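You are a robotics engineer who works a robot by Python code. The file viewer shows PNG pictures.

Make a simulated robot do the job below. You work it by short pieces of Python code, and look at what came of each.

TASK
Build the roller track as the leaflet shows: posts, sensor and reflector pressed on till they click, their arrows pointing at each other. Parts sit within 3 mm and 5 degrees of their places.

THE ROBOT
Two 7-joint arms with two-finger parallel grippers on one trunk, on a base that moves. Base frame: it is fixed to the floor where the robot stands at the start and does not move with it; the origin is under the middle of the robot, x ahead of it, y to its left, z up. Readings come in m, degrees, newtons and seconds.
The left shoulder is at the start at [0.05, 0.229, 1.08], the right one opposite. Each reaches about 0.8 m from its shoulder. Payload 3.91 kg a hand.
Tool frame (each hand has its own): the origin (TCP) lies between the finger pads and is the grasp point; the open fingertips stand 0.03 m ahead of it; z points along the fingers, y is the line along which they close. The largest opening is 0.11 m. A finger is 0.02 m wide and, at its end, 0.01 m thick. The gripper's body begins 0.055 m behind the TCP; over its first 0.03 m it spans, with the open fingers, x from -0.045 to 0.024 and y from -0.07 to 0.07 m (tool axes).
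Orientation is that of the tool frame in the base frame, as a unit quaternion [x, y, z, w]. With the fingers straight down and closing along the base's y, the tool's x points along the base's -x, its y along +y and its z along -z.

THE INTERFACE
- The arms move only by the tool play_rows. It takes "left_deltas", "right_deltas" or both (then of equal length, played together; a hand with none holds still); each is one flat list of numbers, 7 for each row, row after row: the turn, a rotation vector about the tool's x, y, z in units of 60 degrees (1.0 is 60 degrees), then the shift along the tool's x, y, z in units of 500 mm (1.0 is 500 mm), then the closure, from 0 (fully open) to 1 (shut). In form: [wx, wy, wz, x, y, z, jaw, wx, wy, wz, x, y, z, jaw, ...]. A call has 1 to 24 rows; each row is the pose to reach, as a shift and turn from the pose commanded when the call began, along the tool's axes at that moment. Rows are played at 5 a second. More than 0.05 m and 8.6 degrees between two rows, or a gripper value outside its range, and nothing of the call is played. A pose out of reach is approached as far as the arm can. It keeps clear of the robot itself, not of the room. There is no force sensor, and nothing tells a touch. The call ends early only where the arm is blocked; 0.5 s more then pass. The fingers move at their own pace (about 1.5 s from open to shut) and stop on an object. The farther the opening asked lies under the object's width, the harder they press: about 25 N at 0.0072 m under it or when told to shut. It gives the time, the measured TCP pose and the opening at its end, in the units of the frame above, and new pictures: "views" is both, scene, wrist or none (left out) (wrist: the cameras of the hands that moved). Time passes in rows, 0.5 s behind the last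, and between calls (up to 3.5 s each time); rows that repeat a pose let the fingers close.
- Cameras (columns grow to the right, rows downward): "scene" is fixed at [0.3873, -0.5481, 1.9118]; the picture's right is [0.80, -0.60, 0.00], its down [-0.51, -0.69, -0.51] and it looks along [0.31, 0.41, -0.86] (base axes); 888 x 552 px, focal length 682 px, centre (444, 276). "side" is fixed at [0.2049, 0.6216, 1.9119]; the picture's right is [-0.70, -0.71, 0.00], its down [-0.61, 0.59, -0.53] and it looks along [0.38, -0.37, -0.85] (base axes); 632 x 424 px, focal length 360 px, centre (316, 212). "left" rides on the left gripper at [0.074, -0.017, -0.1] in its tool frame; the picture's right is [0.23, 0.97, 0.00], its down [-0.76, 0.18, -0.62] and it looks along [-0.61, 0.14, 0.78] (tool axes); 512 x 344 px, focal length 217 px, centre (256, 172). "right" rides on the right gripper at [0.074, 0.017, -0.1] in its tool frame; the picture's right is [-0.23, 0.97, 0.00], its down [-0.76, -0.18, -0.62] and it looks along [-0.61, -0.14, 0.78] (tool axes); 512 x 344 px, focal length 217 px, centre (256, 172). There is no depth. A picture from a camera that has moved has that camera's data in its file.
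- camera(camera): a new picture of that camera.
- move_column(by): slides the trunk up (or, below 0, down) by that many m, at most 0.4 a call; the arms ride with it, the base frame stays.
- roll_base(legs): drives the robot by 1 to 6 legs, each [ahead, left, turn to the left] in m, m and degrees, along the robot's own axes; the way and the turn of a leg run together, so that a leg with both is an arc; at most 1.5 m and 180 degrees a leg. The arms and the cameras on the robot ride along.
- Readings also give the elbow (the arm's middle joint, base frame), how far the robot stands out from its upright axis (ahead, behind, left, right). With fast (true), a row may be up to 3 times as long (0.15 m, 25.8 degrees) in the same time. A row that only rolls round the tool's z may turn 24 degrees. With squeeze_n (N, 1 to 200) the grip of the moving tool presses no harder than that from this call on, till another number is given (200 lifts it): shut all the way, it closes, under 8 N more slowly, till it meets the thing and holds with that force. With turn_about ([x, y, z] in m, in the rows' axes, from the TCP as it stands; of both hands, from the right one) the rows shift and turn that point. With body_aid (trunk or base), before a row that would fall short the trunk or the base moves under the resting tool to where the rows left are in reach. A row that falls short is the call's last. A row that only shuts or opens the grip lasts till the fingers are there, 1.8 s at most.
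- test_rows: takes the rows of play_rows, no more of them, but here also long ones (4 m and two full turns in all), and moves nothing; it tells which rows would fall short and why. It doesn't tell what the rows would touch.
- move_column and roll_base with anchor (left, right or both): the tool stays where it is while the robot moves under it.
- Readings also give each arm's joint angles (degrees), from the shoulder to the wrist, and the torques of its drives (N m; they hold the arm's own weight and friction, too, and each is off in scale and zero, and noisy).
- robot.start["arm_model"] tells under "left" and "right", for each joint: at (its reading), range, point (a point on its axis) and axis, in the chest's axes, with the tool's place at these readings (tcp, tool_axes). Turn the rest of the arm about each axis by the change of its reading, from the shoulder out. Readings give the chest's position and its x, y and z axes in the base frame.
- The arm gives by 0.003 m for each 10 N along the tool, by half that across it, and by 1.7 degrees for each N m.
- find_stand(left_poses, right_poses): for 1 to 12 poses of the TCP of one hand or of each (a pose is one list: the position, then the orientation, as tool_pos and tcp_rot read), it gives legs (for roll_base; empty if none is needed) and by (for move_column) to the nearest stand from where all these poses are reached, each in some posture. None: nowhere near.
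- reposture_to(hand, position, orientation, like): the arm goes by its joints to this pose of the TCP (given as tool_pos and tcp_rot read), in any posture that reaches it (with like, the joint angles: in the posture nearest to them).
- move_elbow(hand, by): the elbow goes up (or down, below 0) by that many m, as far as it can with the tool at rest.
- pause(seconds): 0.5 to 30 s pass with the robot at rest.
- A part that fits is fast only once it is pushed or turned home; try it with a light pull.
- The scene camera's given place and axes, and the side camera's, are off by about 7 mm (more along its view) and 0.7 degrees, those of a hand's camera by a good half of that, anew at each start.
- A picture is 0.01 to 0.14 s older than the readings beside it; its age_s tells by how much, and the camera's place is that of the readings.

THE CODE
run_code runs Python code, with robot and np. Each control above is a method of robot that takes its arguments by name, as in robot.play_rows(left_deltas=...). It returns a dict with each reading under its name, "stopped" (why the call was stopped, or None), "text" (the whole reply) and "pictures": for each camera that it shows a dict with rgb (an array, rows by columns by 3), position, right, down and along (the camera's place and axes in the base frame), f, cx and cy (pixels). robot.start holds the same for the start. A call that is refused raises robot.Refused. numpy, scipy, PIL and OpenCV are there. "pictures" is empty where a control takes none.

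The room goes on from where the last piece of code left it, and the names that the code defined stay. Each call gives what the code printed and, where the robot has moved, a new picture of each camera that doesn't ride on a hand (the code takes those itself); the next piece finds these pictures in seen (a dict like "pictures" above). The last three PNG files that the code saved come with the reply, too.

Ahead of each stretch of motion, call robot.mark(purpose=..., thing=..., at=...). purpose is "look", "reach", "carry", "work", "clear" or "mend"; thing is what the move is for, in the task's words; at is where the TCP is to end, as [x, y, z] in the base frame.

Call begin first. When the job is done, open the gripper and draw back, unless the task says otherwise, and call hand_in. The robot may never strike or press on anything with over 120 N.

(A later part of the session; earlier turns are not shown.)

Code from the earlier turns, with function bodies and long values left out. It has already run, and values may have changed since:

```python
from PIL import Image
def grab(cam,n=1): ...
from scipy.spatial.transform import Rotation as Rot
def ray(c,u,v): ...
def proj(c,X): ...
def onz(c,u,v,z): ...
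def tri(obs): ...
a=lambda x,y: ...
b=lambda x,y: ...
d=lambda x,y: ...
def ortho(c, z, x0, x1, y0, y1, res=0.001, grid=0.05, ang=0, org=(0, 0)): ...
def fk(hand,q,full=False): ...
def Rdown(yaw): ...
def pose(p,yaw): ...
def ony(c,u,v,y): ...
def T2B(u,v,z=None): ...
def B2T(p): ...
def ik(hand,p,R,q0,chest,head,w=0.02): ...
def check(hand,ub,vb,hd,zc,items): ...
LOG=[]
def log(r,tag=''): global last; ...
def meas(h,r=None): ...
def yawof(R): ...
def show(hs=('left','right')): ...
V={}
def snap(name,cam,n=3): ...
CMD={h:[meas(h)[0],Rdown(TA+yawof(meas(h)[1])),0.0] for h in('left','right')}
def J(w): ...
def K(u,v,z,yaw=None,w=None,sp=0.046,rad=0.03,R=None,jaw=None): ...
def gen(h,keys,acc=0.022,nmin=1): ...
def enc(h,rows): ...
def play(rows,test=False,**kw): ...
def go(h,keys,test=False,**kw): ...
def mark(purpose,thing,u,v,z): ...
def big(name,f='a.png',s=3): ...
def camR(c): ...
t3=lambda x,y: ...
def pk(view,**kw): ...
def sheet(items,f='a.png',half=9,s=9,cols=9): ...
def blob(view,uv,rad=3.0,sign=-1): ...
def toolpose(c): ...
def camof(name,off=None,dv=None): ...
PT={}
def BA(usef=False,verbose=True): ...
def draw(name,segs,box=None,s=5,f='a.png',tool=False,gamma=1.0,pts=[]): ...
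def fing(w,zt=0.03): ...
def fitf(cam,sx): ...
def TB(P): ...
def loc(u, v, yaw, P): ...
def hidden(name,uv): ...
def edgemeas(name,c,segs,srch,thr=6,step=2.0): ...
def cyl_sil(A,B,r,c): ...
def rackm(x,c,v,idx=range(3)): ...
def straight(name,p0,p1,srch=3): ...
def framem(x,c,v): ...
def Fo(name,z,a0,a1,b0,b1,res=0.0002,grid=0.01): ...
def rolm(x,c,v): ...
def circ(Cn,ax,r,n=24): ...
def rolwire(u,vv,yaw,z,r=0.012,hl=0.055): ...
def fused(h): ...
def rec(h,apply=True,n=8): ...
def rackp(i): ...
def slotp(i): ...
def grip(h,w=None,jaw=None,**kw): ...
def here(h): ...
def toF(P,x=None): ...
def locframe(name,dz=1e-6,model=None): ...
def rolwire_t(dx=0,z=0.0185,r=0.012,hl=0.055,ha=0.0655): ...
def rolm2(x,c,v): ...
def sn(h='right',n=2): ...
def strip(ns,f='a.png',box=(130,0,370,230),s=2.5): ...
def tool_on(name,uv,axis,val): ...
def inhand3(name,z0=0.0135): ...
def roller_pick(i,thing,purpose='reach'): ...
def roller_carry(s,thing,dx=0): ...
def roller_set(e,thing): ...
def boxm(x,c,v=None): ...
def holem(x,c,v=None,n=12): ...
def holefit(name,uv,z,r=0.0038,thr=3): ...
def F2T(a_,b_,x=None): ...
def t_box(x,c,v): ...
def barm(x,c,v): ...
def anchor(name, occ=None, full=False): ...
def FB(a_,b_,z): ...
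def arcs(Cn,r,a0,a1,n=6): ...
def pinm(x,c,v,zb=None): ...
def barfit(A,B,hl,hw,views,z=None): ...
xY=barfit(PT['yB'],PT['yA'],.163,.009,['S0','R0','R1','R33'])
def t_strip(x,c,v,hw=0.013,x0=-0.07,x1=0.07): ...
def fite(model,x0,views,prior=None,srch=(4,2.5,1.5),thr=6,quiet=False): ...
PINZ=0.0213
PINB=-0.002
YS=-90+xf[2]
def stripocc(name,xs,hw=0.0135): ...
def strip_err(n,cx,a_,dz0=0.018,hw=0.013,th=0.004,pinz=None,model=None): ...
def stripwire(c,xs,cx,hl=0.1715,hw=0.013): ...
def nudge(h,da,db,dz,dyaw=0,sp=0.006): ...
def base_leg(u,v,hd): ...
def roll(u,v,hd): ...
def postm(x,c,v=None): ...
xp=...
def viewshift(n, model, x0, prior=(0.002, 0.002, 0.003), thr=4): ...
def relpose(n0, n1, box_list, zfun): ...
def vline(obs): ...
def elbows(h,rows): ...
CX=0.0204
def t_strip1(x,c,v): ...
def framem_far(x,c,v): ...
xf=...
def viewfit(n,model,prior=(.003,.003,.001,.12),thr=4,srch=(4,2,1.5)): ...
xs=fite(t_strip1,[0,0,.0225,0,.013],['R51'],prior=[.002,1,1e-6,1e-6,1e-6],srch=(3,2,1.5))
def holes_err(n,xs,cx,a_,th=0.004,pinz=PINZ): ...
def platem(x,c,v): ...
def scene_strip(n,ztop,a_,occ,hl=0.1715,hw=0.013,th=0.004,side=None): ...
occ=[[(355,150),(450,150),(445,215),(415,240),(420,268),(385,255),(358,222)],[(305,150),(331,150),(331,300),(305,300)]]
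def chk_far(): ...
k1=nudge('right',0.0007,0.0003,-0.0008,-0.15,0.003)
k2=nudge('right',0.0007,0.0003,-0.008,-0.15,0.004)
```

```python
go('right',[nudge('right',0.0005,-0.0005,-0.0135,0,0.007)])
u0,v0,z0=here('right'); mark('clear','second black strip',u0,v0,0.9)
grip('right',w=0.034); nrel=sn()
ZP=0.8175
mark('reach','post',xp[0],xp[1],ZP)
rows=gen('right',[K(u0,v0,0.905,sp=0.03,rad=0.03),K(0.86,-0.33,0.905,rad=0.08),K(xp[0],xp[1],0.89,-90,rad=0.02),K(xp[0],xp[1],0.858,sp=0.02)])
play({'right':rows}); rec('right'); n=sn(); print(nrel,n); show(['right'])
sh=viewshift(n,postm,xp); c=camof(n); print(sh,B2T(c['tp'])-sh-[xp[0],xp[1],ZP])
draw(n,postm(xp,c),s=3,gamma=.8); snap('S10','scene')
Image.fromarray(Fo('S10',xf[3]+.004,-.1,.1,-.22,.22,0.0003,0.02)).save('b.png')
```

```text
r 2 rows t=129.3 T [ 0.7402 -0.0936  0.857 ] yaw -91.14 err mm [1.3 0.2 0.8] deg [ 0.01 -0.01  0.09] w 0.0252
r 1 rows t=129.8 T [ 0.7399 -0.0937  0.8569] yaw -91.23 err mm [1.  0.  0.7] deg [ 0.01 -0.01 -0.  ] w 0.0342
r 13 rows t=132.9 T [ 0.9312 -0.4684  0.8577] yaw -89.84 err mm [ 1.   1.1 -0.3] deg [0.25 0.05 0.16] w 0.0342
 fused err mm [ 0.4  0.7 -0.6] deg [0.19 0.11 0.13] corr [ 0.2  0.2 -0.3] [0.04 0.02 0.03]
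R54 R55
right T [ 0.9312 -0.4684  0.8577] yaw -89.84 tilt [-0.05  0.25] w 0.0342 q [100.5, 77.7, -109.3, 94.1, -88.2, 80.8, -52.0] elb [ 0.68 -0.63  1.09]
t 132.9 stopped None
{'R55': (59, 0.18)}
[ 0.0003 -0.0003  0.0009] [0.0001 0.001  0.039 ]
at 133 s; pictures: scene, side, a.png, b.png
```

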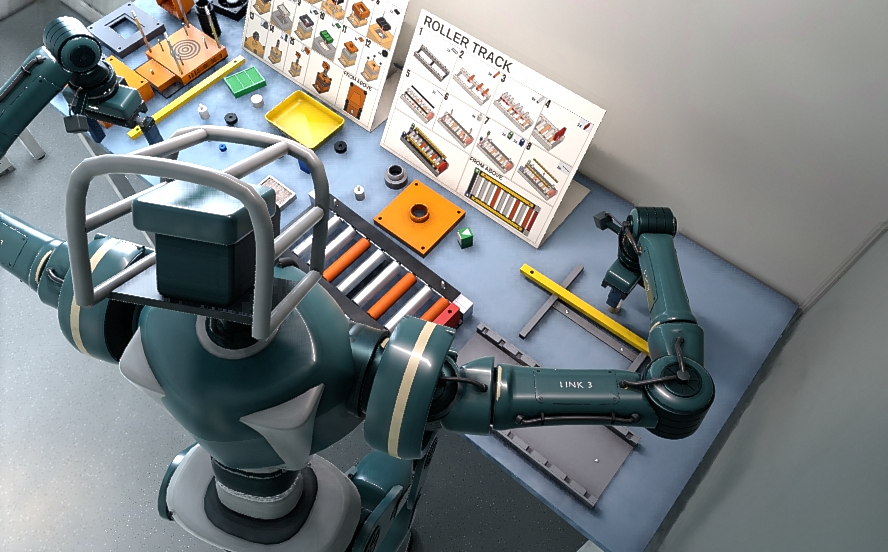

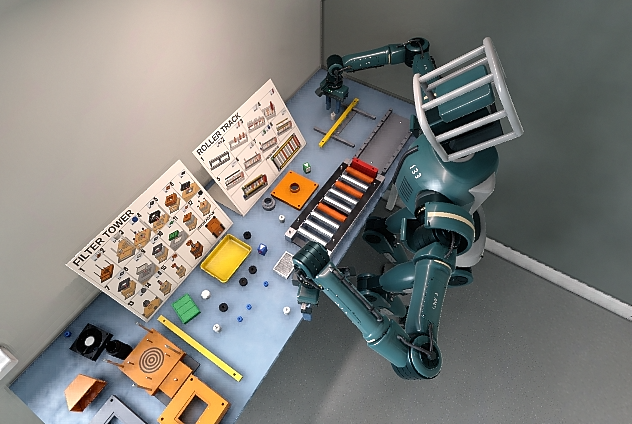

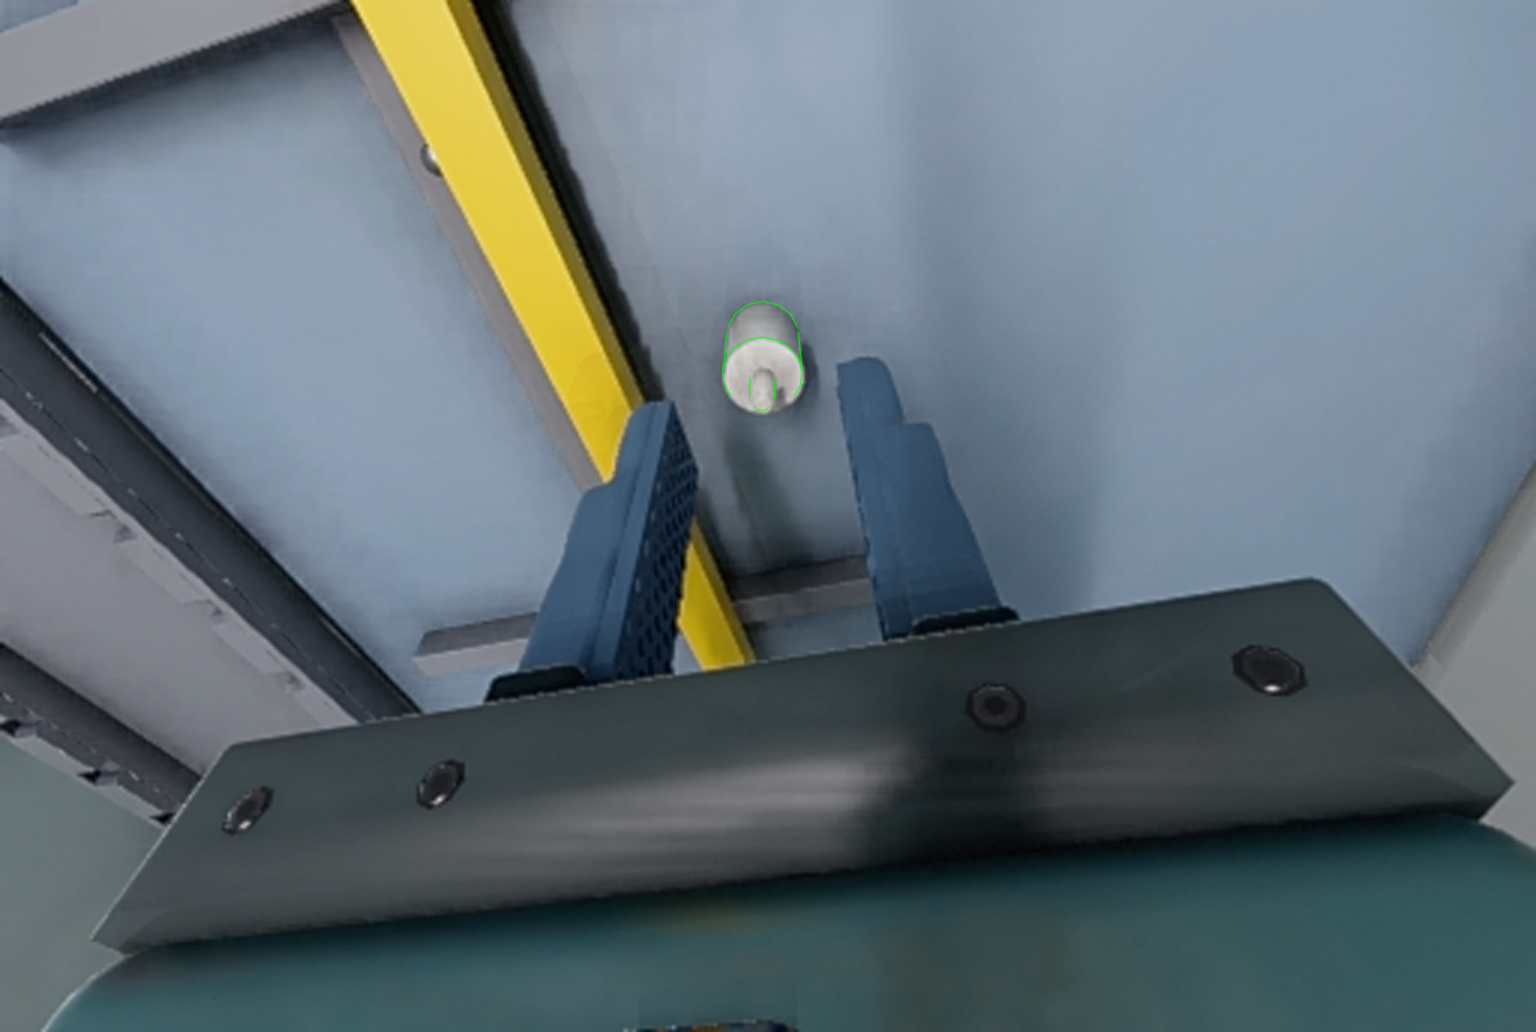

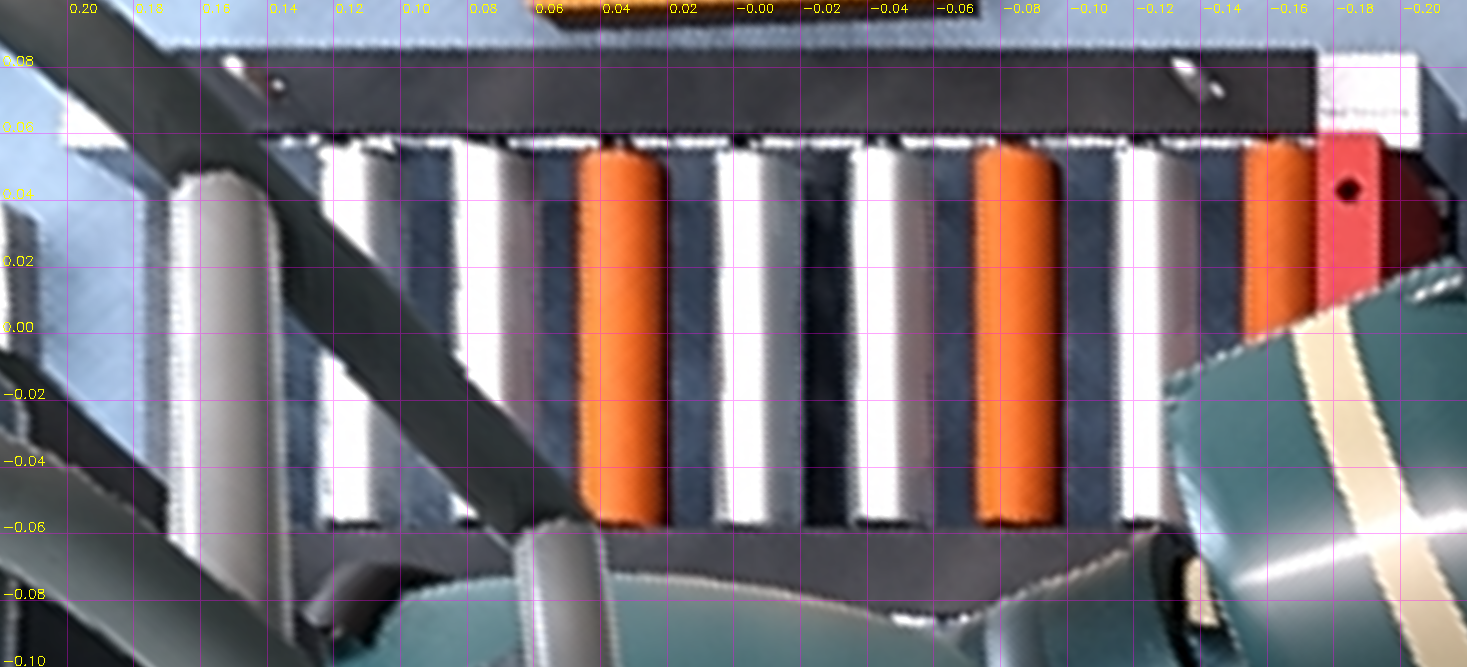

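```python
u,v,z=here('right')
go('right',[K(u,v-0.0007,z-0.0392,sp=0.016)])
grip('right',jaw=1.0); nPg=sn()
u0,v0,_=here('right'); u,v=F2T(0.072,-0.142)
mark('carry','post',u,v,0.865)
go('right',[K(u0,v0,0.895,sp=0.03,rad=0.03),K(0.86,-0.35,0.92,rad=0.08),K(u,v,0.92,YS,rad=0.012),K(u,v,0.902,sp=0.015)])
rec('right'); n=sn(); print(nPg,n); big(n)
```

```text
r 3 rows t=133.9 T [ 0.9291 -0.4696  0.8191] yaw -89.84 err mm [-1.4  0.4  0.6] deg [0.21 0.03 0.13] w 0.0342
r 1 rows t=134.7 T [ 0.9289 -0.4697  0.8191] yaw -89.84 err mm [-1.5  0.3  0.6] deg [0.21 0.03 0.13] w 0.019
r 11 rows t=137.9 T [ 0.7351 -0.2143  0.9033] yaw -90.82 err mm [-1.6 -0.3  1.3] deg [ 0.14 -0.18 -0.01] w 0.019
 fused err mm [-1.7 -0.6  0.6] deg [ 0.11 -0.16 -0.02] corr [-0.4 -0.1  0.1] [ 0.03 -0.03  0.01]
R56 R57
at 138 s; pictures: scene, side, a.png
```

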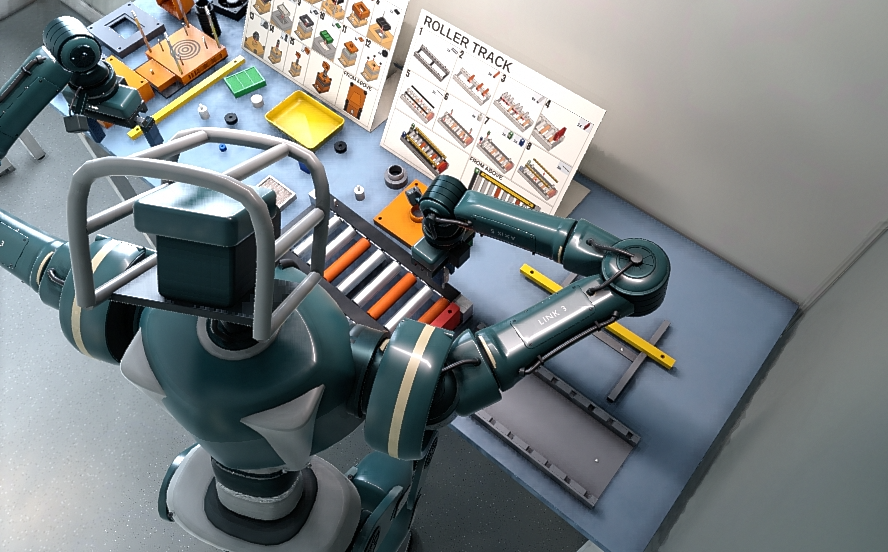

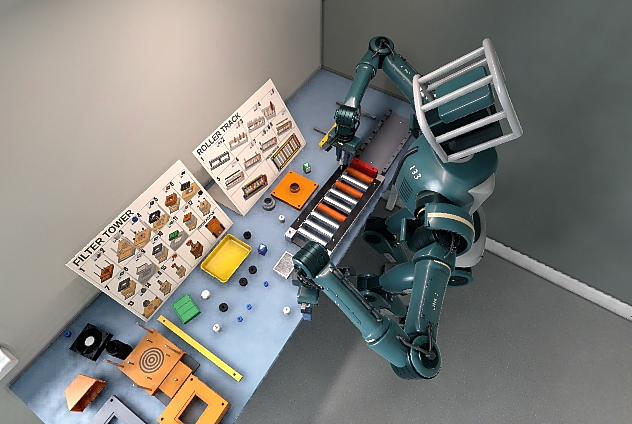

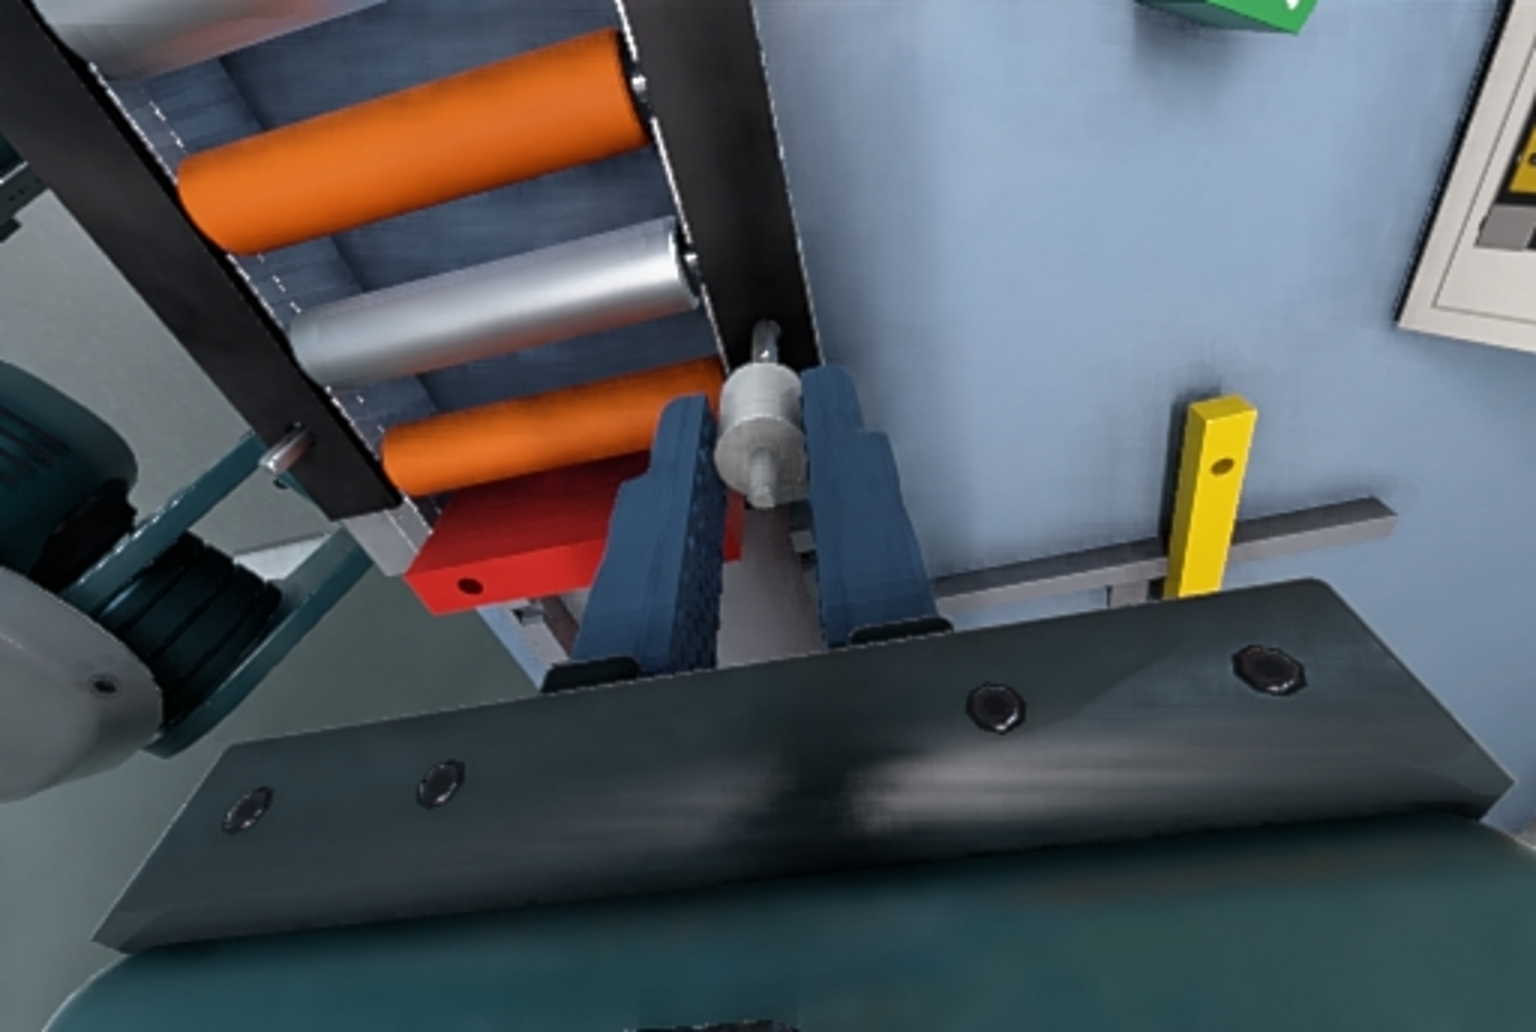

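```python
def unmask(n,x0,y0,x1,y1):
    hidden(n,np.zeros((1,2))); V[n]['mask'][y0:y1,x0:x1]=0
def t_post(x,c,v=None):
    dx,dy,zb,tx=x; Rr=Rot.from_euler('y',tx,degrees=True)
    W=lambda h:c['tp']+c['tR']@(np.array([dx,dy,zb])+Rr.apply([0,0,-h]))
    A,B,Cc=W(0),W(0.0237),W(0.038); w=c['position']-A; th=np.arctan2(w[1],w[0])
    return arcs(A,.01,th-1.15,th+1.15,8)+arcs(B,.01,th-1.15,th+1.15,8)+arcs(B,.01,th+np.pi-.9,th+np.pi-.35,2)+arcs(B,.01,th+np.pi+.35,th+np.pi+.9,2)+cyl_sil(W(.027),W(.034),.003,c)
def post_inhand(n,z0,pz=0.0007):
    unmask(n,236,112,270,176); oc=V[n].pop('occ',[]); x=fite(t_post,[0,0,z0,0],[n],prior=[.002,.001,pz,1],srch=(3,2,1.5),thr=3); V[n]['occ']=oc; return x
xg=post_inhand('R56',camof('R56')['tp'][2]-0.7842); xh=post_inhand('R57',xg[2]); print(xg,xh)
def assy(x,c,v):
    z=xf[3]; o=[]
    for s in(-1,1):
        for e_ in(-1,1): o.append([FB(s*.072+e_*.013,-.165,z+.004),FB(s*.072+e_*.013,-.02,z+.004)]); o.append([FB(s*.072+e_*.013,.16,z+.004),FB(s*.072+e_*.013,-.02,z+.004)])
        o.append([FB(s*.072-.01,-.1735,z+.004),FB(s*.072+.01,-.1735,z+.004)]); o.append([FB(s*.072-.01,.1695,z+.004),FB(s*.072+.01,.1695,z+.004)])
    for i in range(1,10): o+=cyl_sil(FB(-.048,xf[7]+(5-i)*.04,z-.0047),FB(.048,xf[7]+(5-i)*.04,z-.0047),.012,c)
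    return np.array(o)
def pinlow(x,c,v,zb,zt):
    A,B=FB(x[0],x[1],zb),FB(x[0],x[1],zt); w=c['position']-A; th=np.arctan2(w[1],w[0])
    return cyl_sil(A,B,.003,c)+arcs(A,.003,th-1.2,th+1.2)
unmask('R57',244,100,268,121)
x=fite(lambda x,c,v:pinlow(x,c,v,xf[3]+.004,xf[3]+.016),[.072,-.142],['R57'],prior=[.003,.003],srch=(3,2,1.5),thr=3); print('pin',x)
xn=fite(lambda x,c,v:pinm([*x,xf[3]+PINZ,.003,.0017],c,v,xf[3]+.004),[-.072,-.142],['R57'],prior=[.003,.003],srch=(3,2,1.5),thr=3); print('near pin',xn)
q,xy=holefit('R57',t3(1222,466),PT['yA'][2]); print('yA',toF(TB(xy[:3]))-toF(PT['yA']))
c=camof('R57'); print('post base',toF(c['tp']+c['tR']@xh[:3]))
draw('R57',list(t_post(xh,c))+list(pinlow(x,c,None,xf[3]+.004,xf[3]+.016))+list(assy(None,c,None)),(215,85,295,180),12,'a.png',gamma=.7);
```

```text
{'R56': (42, 0.21)}
{'R57': (42, 0.31)}
[-0.0003  0.0001  0.0344 -0.1159] [-0.      0.0001  0.0345  0.8394]
{'R57': (18, 0.22)}
pin [ 0.0715 -0.1409]
{'R57': (20, 0.23)}
near pin [-0.0742 -0.143 ]
yA [-0.0001  0.0004  0.    ]
post base [ 0.0706 -0.1426  0.8681]
at 138 s; pictures: a.png
```

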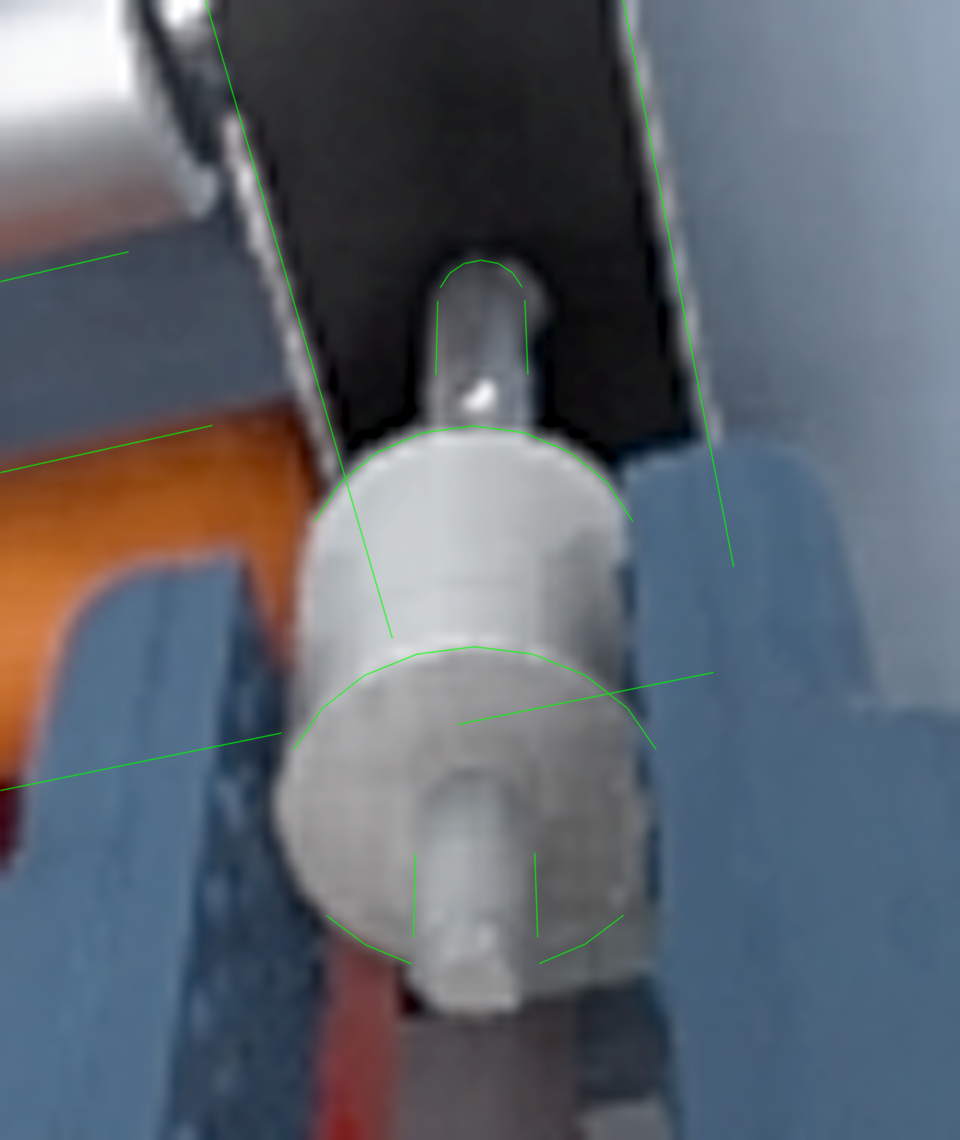

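```python
def learn(n,segs,srch=2.5,thr=10):
    c=camof(n); segs=np.array(segs); o=[]
    for i,t,q,nr in edgemeas(n,c,segs,srch,thr,step=3):
        A,B=segs[i]; X=A+t*(B-A); dr=(B-A)/np.linalg.norm(B-A); dep=(X-c['position'])@c['along']; o_,d_=ray(c,*q); X=o_+d_*dep/(d_@c['along'])
        o.append([X-dr*0.0012,X+dr*0.0012])
    return np.array(o)
HELD=[(232,108),(274,108),(274,175),(232,175)]
V['R57']['occ']=[HELD,[(135,165),(250,145),(250,205),(135,205)]]
LM=learn('R57',list(assy(None,camof('R57'),None))+list(holem(xy,None,None,12))+list(boxm(xY,None))); print(len(LM))
def track(n,LM,occ=[HELD]):
    V[n]['occ']=list(occ); return viewfit(n,lambda x,c,v:LM,prior=(.002,.002,.002,.2),thr=8,srch=(3,2,1.5))
TG=np.array([0.0716,-0.1414,xf[3]+PINZ])
def post_err(n,xh):
    c=camof(n); e=toF(c['tp']+c['tR']@xh[:3])-TG; print('post base - pin tip mm',(e*1000).round(1)); return e
xh=(xg+xh)/2
go('right',[nudge('right',0.0010,0.0012,-0.004,0,0.012),nudge('right',0.0010,0.0012,-0.0172,0,0.008)])
n=sn(); track(n,LM); e=post_err(n,xh)
draw(n,list(LM),(0,0,512,230),3);
```

```text
249
r 3 rows t=139.0 T [ 0.7371 -0.2129  0.8855] yaw -90.82 err mm [-0.3  0.   0.6] deg [ 0.12 -0.15 -0.01] w 0.019
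{'R58': (456, 0.13)}
R58 view error [ 0.1 -0.7 -0.2] -0.04
post base - pin tip mm [1.  0.6 2.5]
at 139 s; pictures: scene, side, a.png
```

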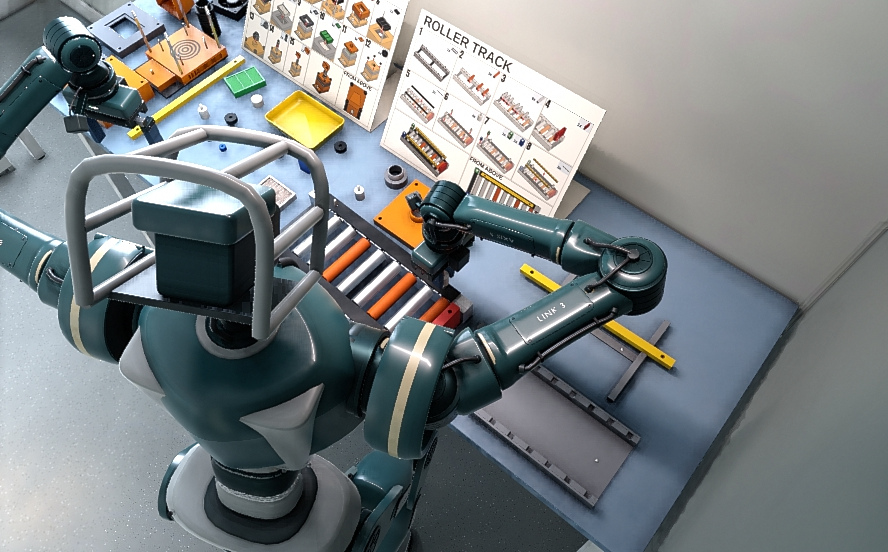

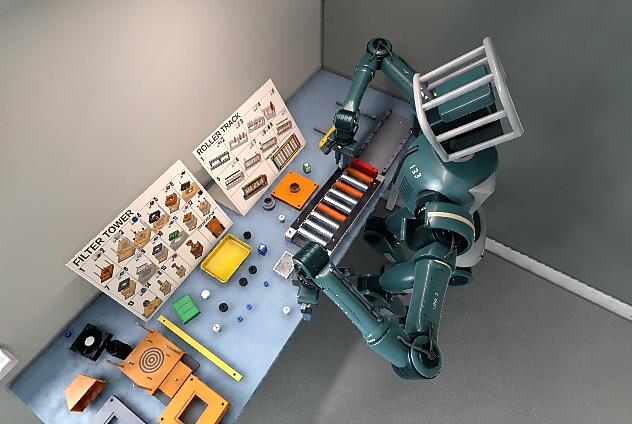

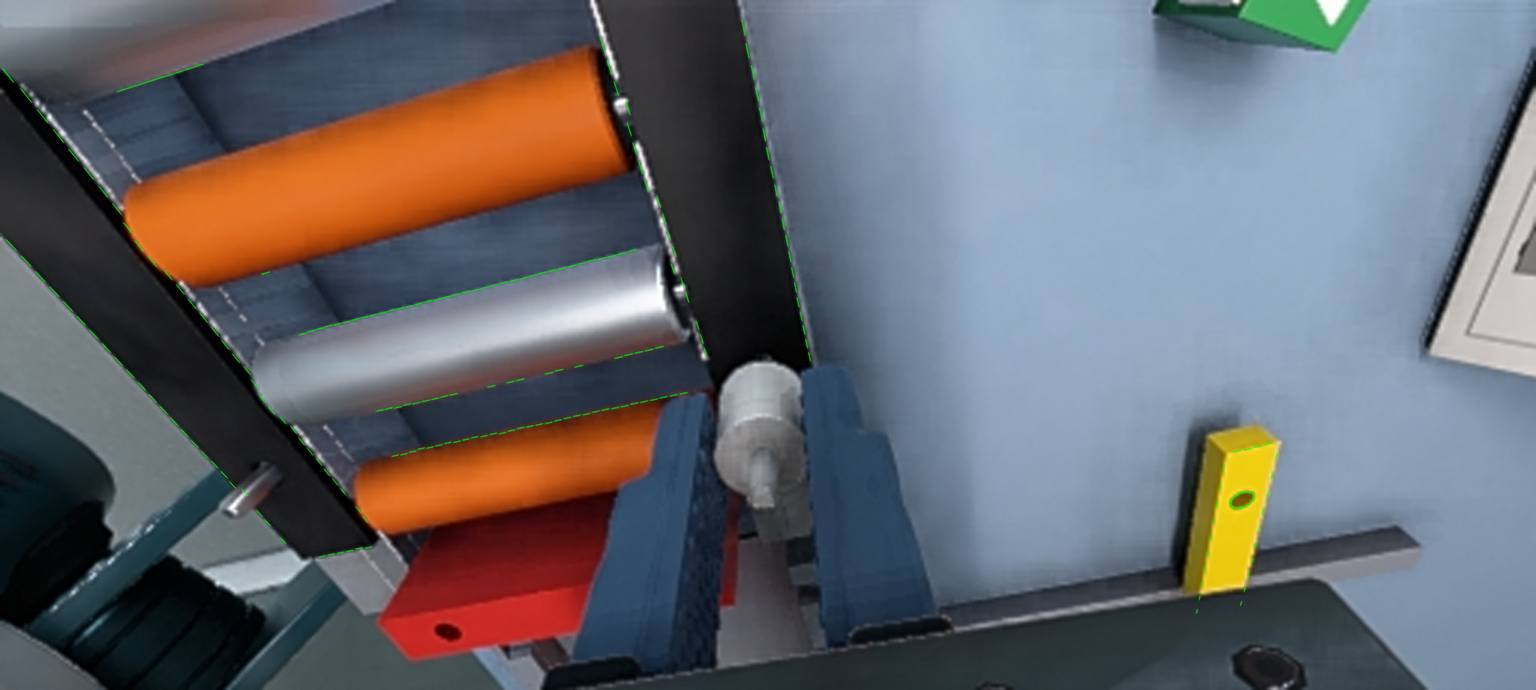

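```python
go('right',[nudge('right',-0.0007,-0.0005,-0.001,0,0.003),nudge('right',-0.0007,-0.0005,-0.0085,0,0.004)])
n=sn(); track(n,LM); x2=post_inhand(n,xh[2],0.002); print(x2); e=post_err(n,xh)
```

```text
r 3 rows t=139.8 T [ 0.7363 -0.2128  0.8772] yaw -90.82 err mm [-0.4  0.6  0.8] deg [ 0.05 -0.06 -0.01] w 0.019
{'R59': (441, 0.14)}
R59 view error [ 0.8 -0.4 -0.3] -0.06
{'R59': (41, 0.18)}
[-0.0001  0.0001  0.0349  1.4433]
post base - pin tip mm [-0.   0.6 -5.6]
at 140 s; pictures: scene, side
```

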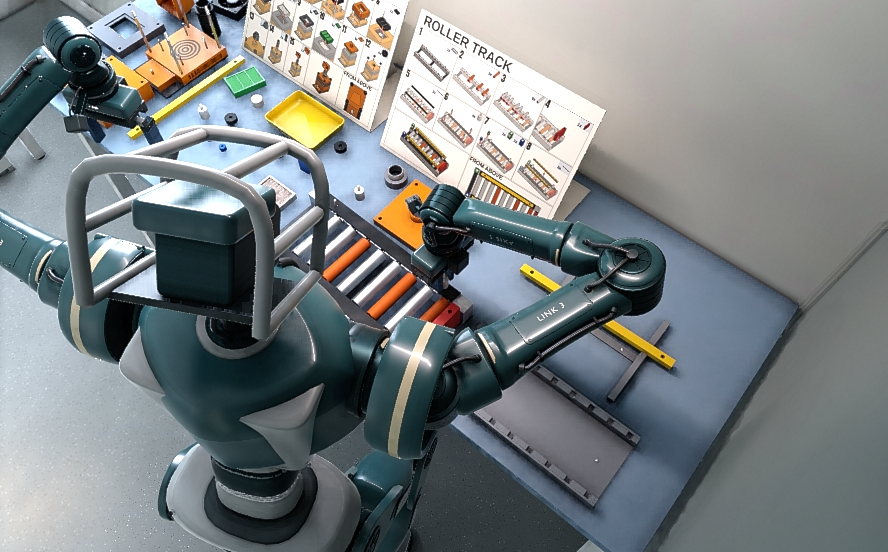

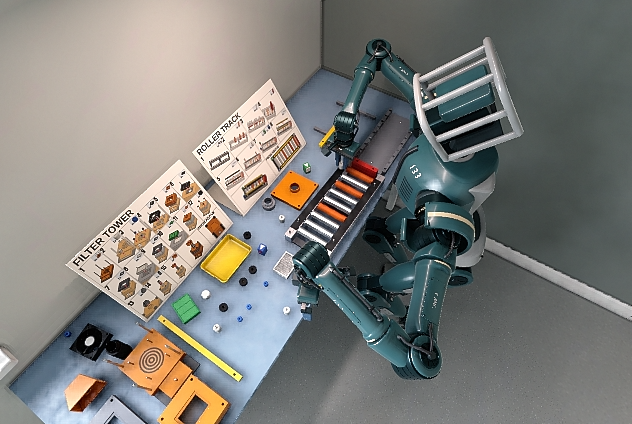

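```python
u,v,z=here('right'); mark('work','post',u,v,z-0.012)
go('right',[nudge('right',0,-0.0002,-0.009,0,0.006),nudge('right',0,-0.0002,-0.0172,0,0.003)])
n=sn(); track(n,LM); x2=post_inhand(n,xh[2],0.003); print(x2); e=post_err(n,xh); print(last['right_joint torques'],LOG[-2][1]['right_joint torques'])
strip(['R59',n],box=(215,95,295,180),s=9)
```

```text
r 5 rows t=141.2 T [ 0.7362 -0.2136  0.867 ] yaw -90.98 err mm [-0.5 -0.   7.8] deg [ 0.14  0.01 -0.18] w 0.0191
{'R60': (424, 0.21)}
R60 view error [ 1.1 -1.4 -0.4] -0.09
{'R60': (42, 0.08)}
[-0.      0.0002  0.0326  0.7789]
post base - pin tip mm [ -0.3   0.9 -16.3]
[6.23, -1.27, 1.85, -1.12, -0.76, -0.3, -0.09] [9.53, -1.34, 5.15, -0.15, 0.0, -0.06, 0.03]
at 141 s; pictures: scene, side, a.png
```

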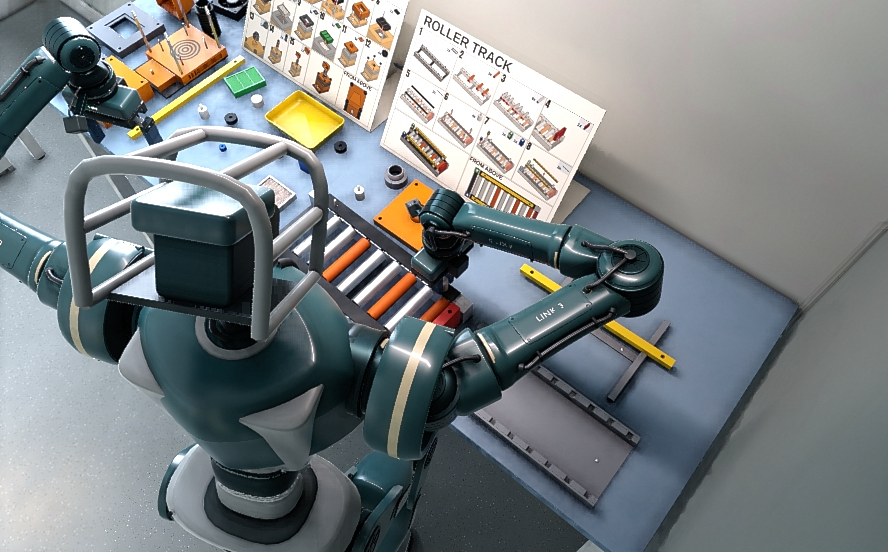

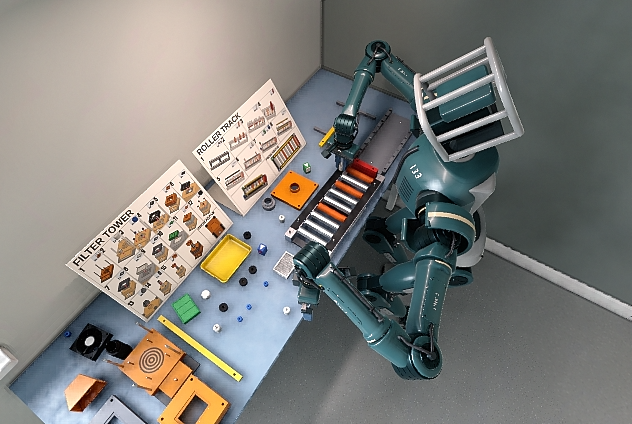

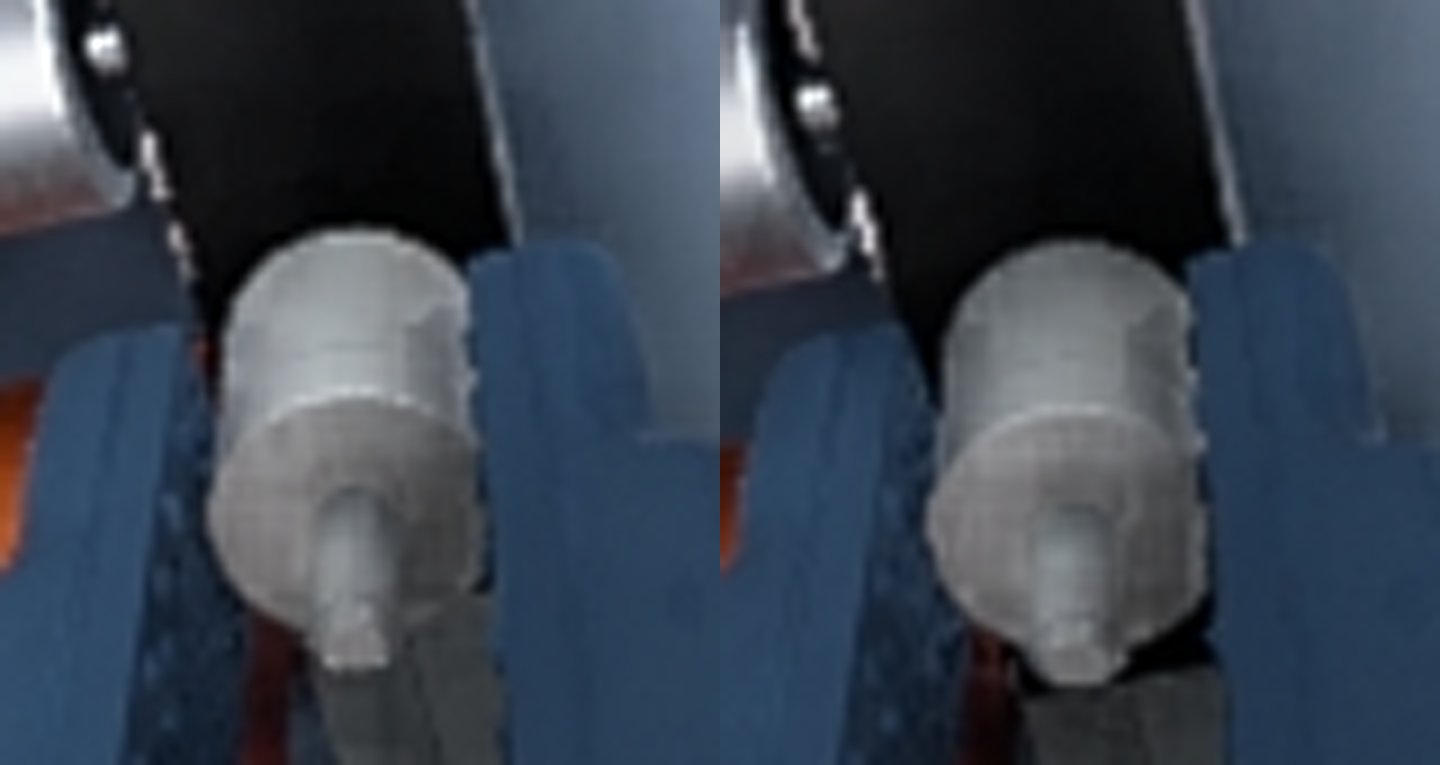

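```python
def force(h,r1,r0):
    X,Rt,pts,axs=fk(h,r1[h+'_joint angles'],True); Jv=np.cross(axs,X-pts); dt=np.array(r1[h+'_joint torques'])-np.array(r0[h+'_joint torques'])
    F=np.linalg.lstsq(Jv,-dt,rcond=None)[0]; return F.round(1),(Jv@F+dt).round(2)
print(force('right',LOG[-1][1],LOG[-2][1]),force('right',LOG[-2][1],LOG[-3][1]))
for t,r in LOG[-4:]: print(r['chest position'],r['right_tool_pos'],r['left_tool_pos'])
c=camof('R60'); print('post base above strip',(c['tp']+c['tR']@x2[:3])[2]-xf[3]-0.004, B2T(c['tp']))
```

```text
(array([-3.3, -0.1, 14.1]), array([ 0.1 ,  0.03, -0.11,  0.12, -0.16, -0.13, -0.12])) (array([-1., -2.,  2.]), array([ 0.09, -0.36, -0.09, -0.15,  0.1 ,  0.35,  0.06]))
[0.3968, -0.1136, 1.0833] [0.7645, -0.0434, 0.9033] [0.4368, 0.4184, 1.039]
[0.3954, -0.113, 1.0862] [0.7661, -0.0416, 0.8855] [0.4368, 0.4184, 1.0386]
[0.3954, -0.1131, 1.0861] [0.7653, -0.0417, 0.8772] [0.4369, 0.4183, 1.039]
[0.3952, -0.1144, 1.0869] [0.7654, -0.0425, 0.867] [0.4353, 0.4185, 1.0391]
post base above strip 0.00284367505299055 [ 0.7359 -0.2123  0.867 ]
at 141 s; pictures: none, as the robot has not moved
```

```python
r_free=LOG[-2][1]
def post_state(h,LM,z0,r_free,zseat=None):
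    n=sn(h); track(n,LM); x2=post_inhand(n,z0,0.003); c=camof(n); g=(c['tp']+c['tR']@x2[:3])[2]-(zseat or xf[3]+0.004)
    print(n,'in hand',x2.round(4),'gap to seat mm %.1f'%(g*1000),'force',force(h,last,r_free)[0]); return n,x2,g
go('right',[nudge('right',0,0,-0.005,0,0.004)])
n,x2,g=post_state('right',LM,0.032,r_free)
strip(['R60',n],box=(215,95,295,180),s=9)
```

```text
r 2 rows t=141.8 T [ 0.7361 -0.2131  0.8633] yaw -90.66 err mm [-0.6  0.5  9.1] deg [ 0.12 -0.15  0.15] w 0.0191
{'R61': (414, 0.17)}
R61 view error [ 1.  -1.3 -0.2] 0.1
{'R61': (37, 0.22)}
R61 in hand [-0.0029 -0.0002  0.0332 -0.516 ] gap to seat mm -2.0 force [-3.5 -0.2 15.2]
at 142 s; pictures: scene, side, a.png
```

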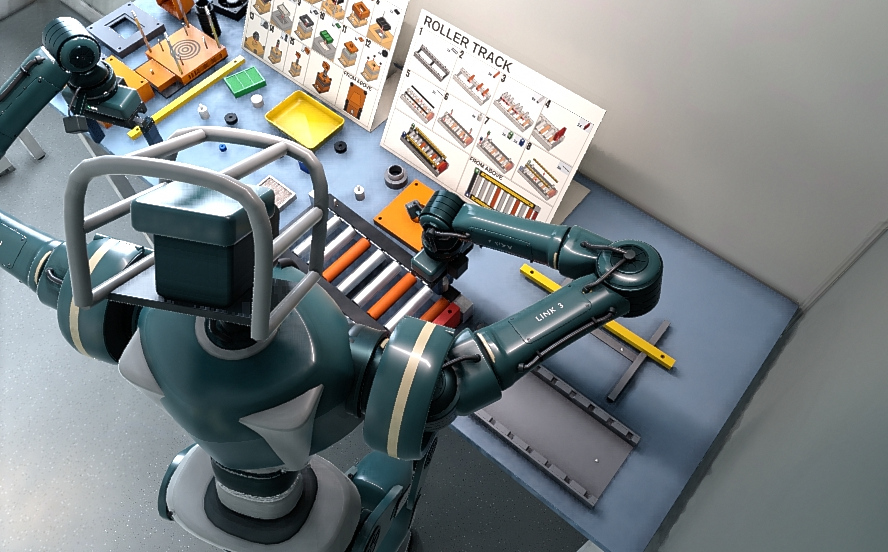

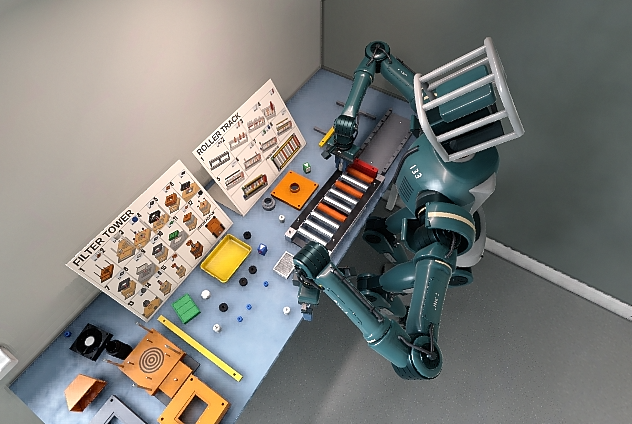

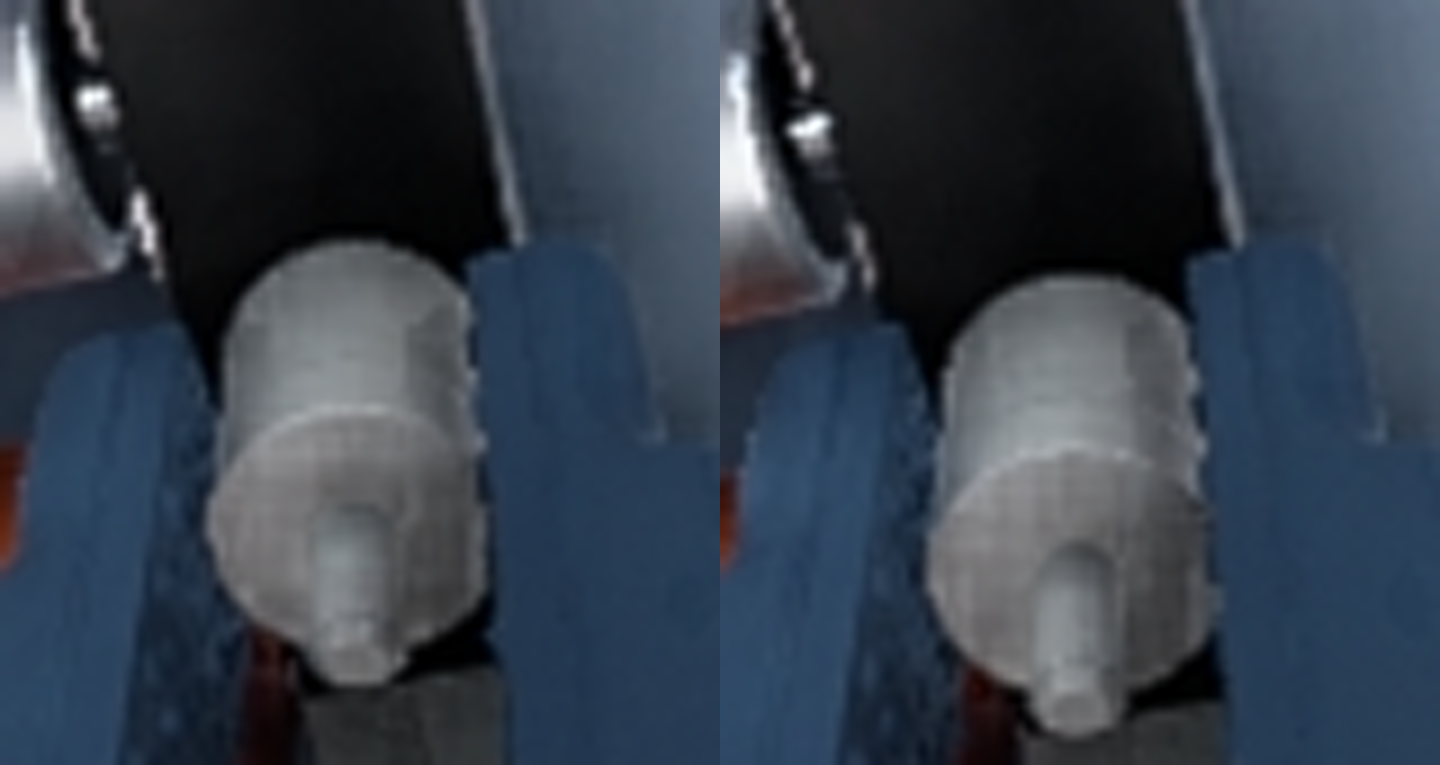

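```python
u,v,z=here('right'); zt=B2T(camof('R61')['tp'])[2]; print(z,zt)
mark('work','post',u,v,0.882)
j1=CMD['right'][2]
go('right',[K(u,v,zt-0.001,sp=0.006)])
grip('right',w=0.026)
go('right',[K(u,v,0.888,sp=0.015)])
n1=sn(); track(n1,LM); print(toF(camof(n1)['tp']))
c=camof(n1); unmask(n1,236,100,270,176); V[n1]['occ']=[]
xq=fite(lambda x,c,v:postm([x[0],x[1],x[2],*xp[3:]],c),[*F2T(*TG[:2]),xf[3]+0.0068],[n1],prior=[.0005,.0005,.003],srch=(3,2,1.5),thr=4); print('gap',xq[2]-xf[3]-0.004,toF(TB(xq)))
draw(n1,postm([*xq,*xp[3:]],c),(215,85,295,180),10);
```

```text
0.8542064008923246 0.8628207489558192
r 2 rows t=142.4 T [ 0.7361 -0.2131  0.8633] yaw -90.66 err mm [-0.6  0.5  1.5] deg [ 0.21 -0.08  0.15] w 0.0187
r 1 rows t=143.0 T [ 0.7366 -0.2139  0.8613] yaw -90.66 err mm [-0.1 -0.3 -0.5] deg [ 0.28 -0.17  0.15] w 0.0261
r 2 rows t=144.0 T [ 0.7362 -0.212   0.8881] yaw -90.66 err mm [-0.5  1.5  0.1] deg [ 0.28 -0.17  0.15] w 0.0261
{'R62': (462, 0.14)}
R62 view error [ 0.3 -1.  -1. ] 0.08
[ 0.0711 -0.1395  0.8895]
{'R62': (57, 0.25)}
gap 0.0038209110961922067 [ 0.0715 -0.1402  0.8354]
at 144 s; pictures: scene, side, a.png
```

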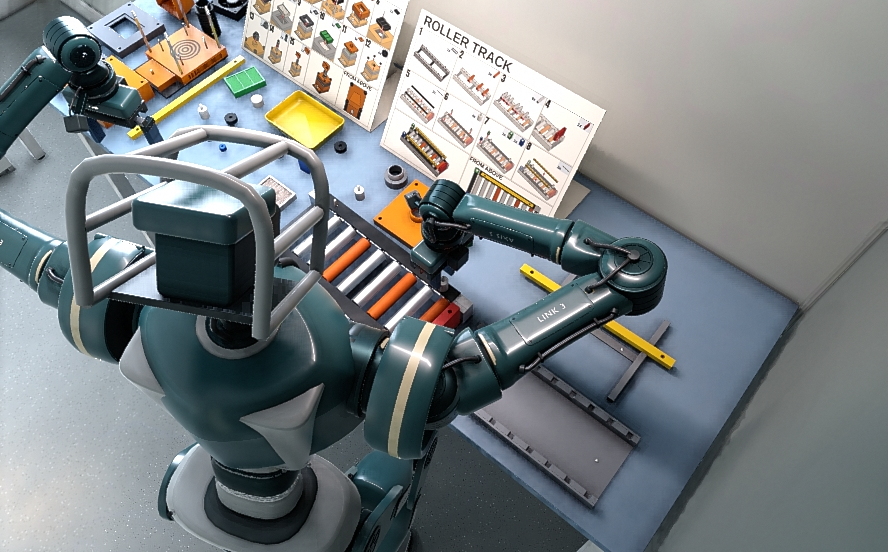

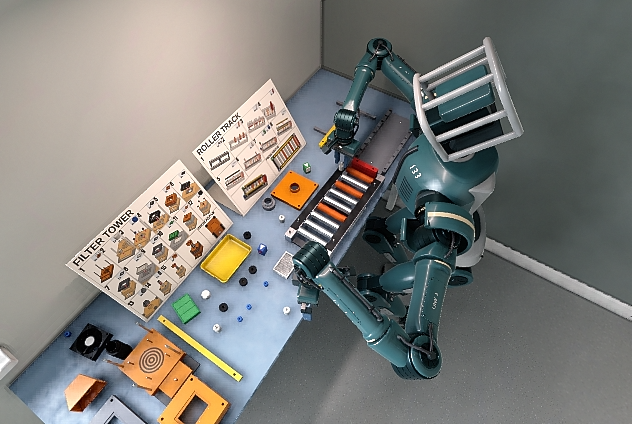

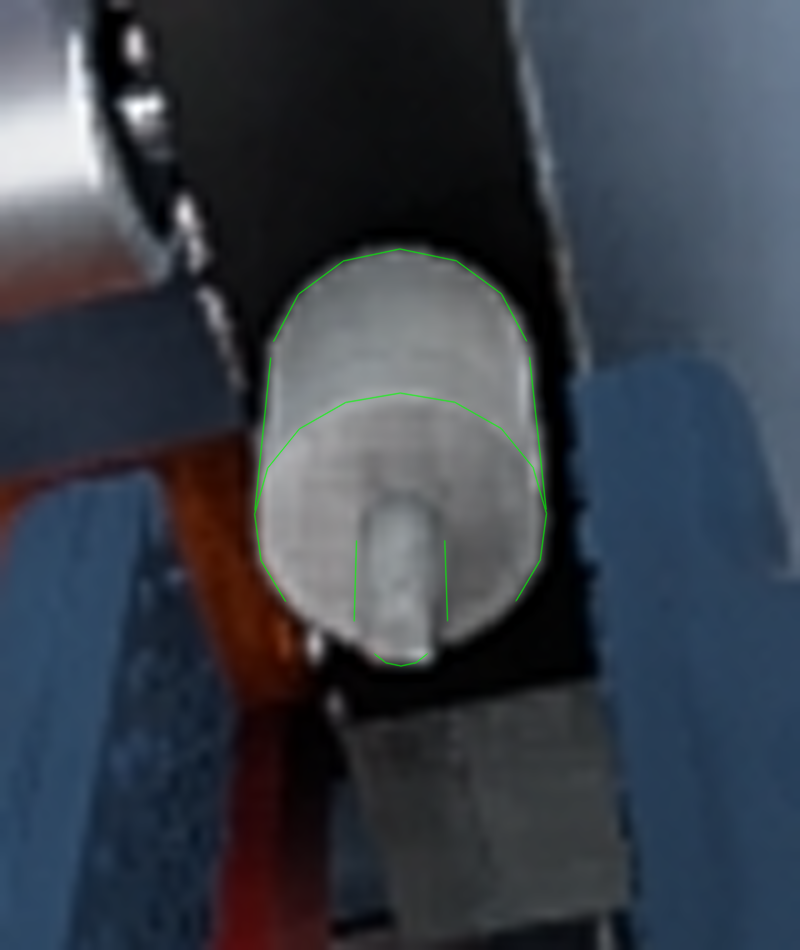

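```python
go('right',[nudge('right',0.0003,-0.001,-0.003,0,0.004)|dict(j=J(0.012))])
grip('right',jaw=1.0); r_free=last; n0=sn(); track(n0,LM); z0=camof(n0)['tp'][2]; print(z0)
go('right',[nudge('right',0,0,-0.017,0,0.004)])
n1=sn(); track(n1,LM); z1=camof(n1)['tp'][2]; print(z1,'tip - seated shoulder mm',(z1-0.026-(xf[3]+0.004+0.0237))*1000,force('right',last,r_free))
strip([n0,n1],box=(215,85,295,180),s=9)
```

```text
r 1 rows t=144.6 T [ 0.7364 -0.2131  0.8857] yaw -90.66 err mm [-0.5  1.5  0.7] deg [ 0.12 -0.15  0.15] w 0.0121
r 1 rows t=145.2 T [ 0.7359 -0.2131  0.8857] yaw -90.66 err mm [-1.1  1.5  0.7] deg [ 0.3  -0.01  0.15] w 0.0046
{'R63': (464, 0.14)}
R63 view error [ 0.4 -0.7 -0.9] 0.01
0.886232284450485
r 5 rows t=146.4 T [ 0.7361 -0.2128  0.8826] yaw -90.66 err mm [-0.9  1.8 14.6] deg [ 0.28 -0.17  0.15] w 0.0052
{'R64': (460, 0.13)}
R64 view error [ 0.4 -0.6 -0.6] 0.1
0.8836538195383769 tip - seated shoulder mm 2.347901300457811 (array([-7.1, -3.7, 35.8]), array([ 0.04, -0.23, -0.03,  0.1 , -0.29,  0.27, -0.01]))
at 146 s; pictures: scene, side, a.png
```

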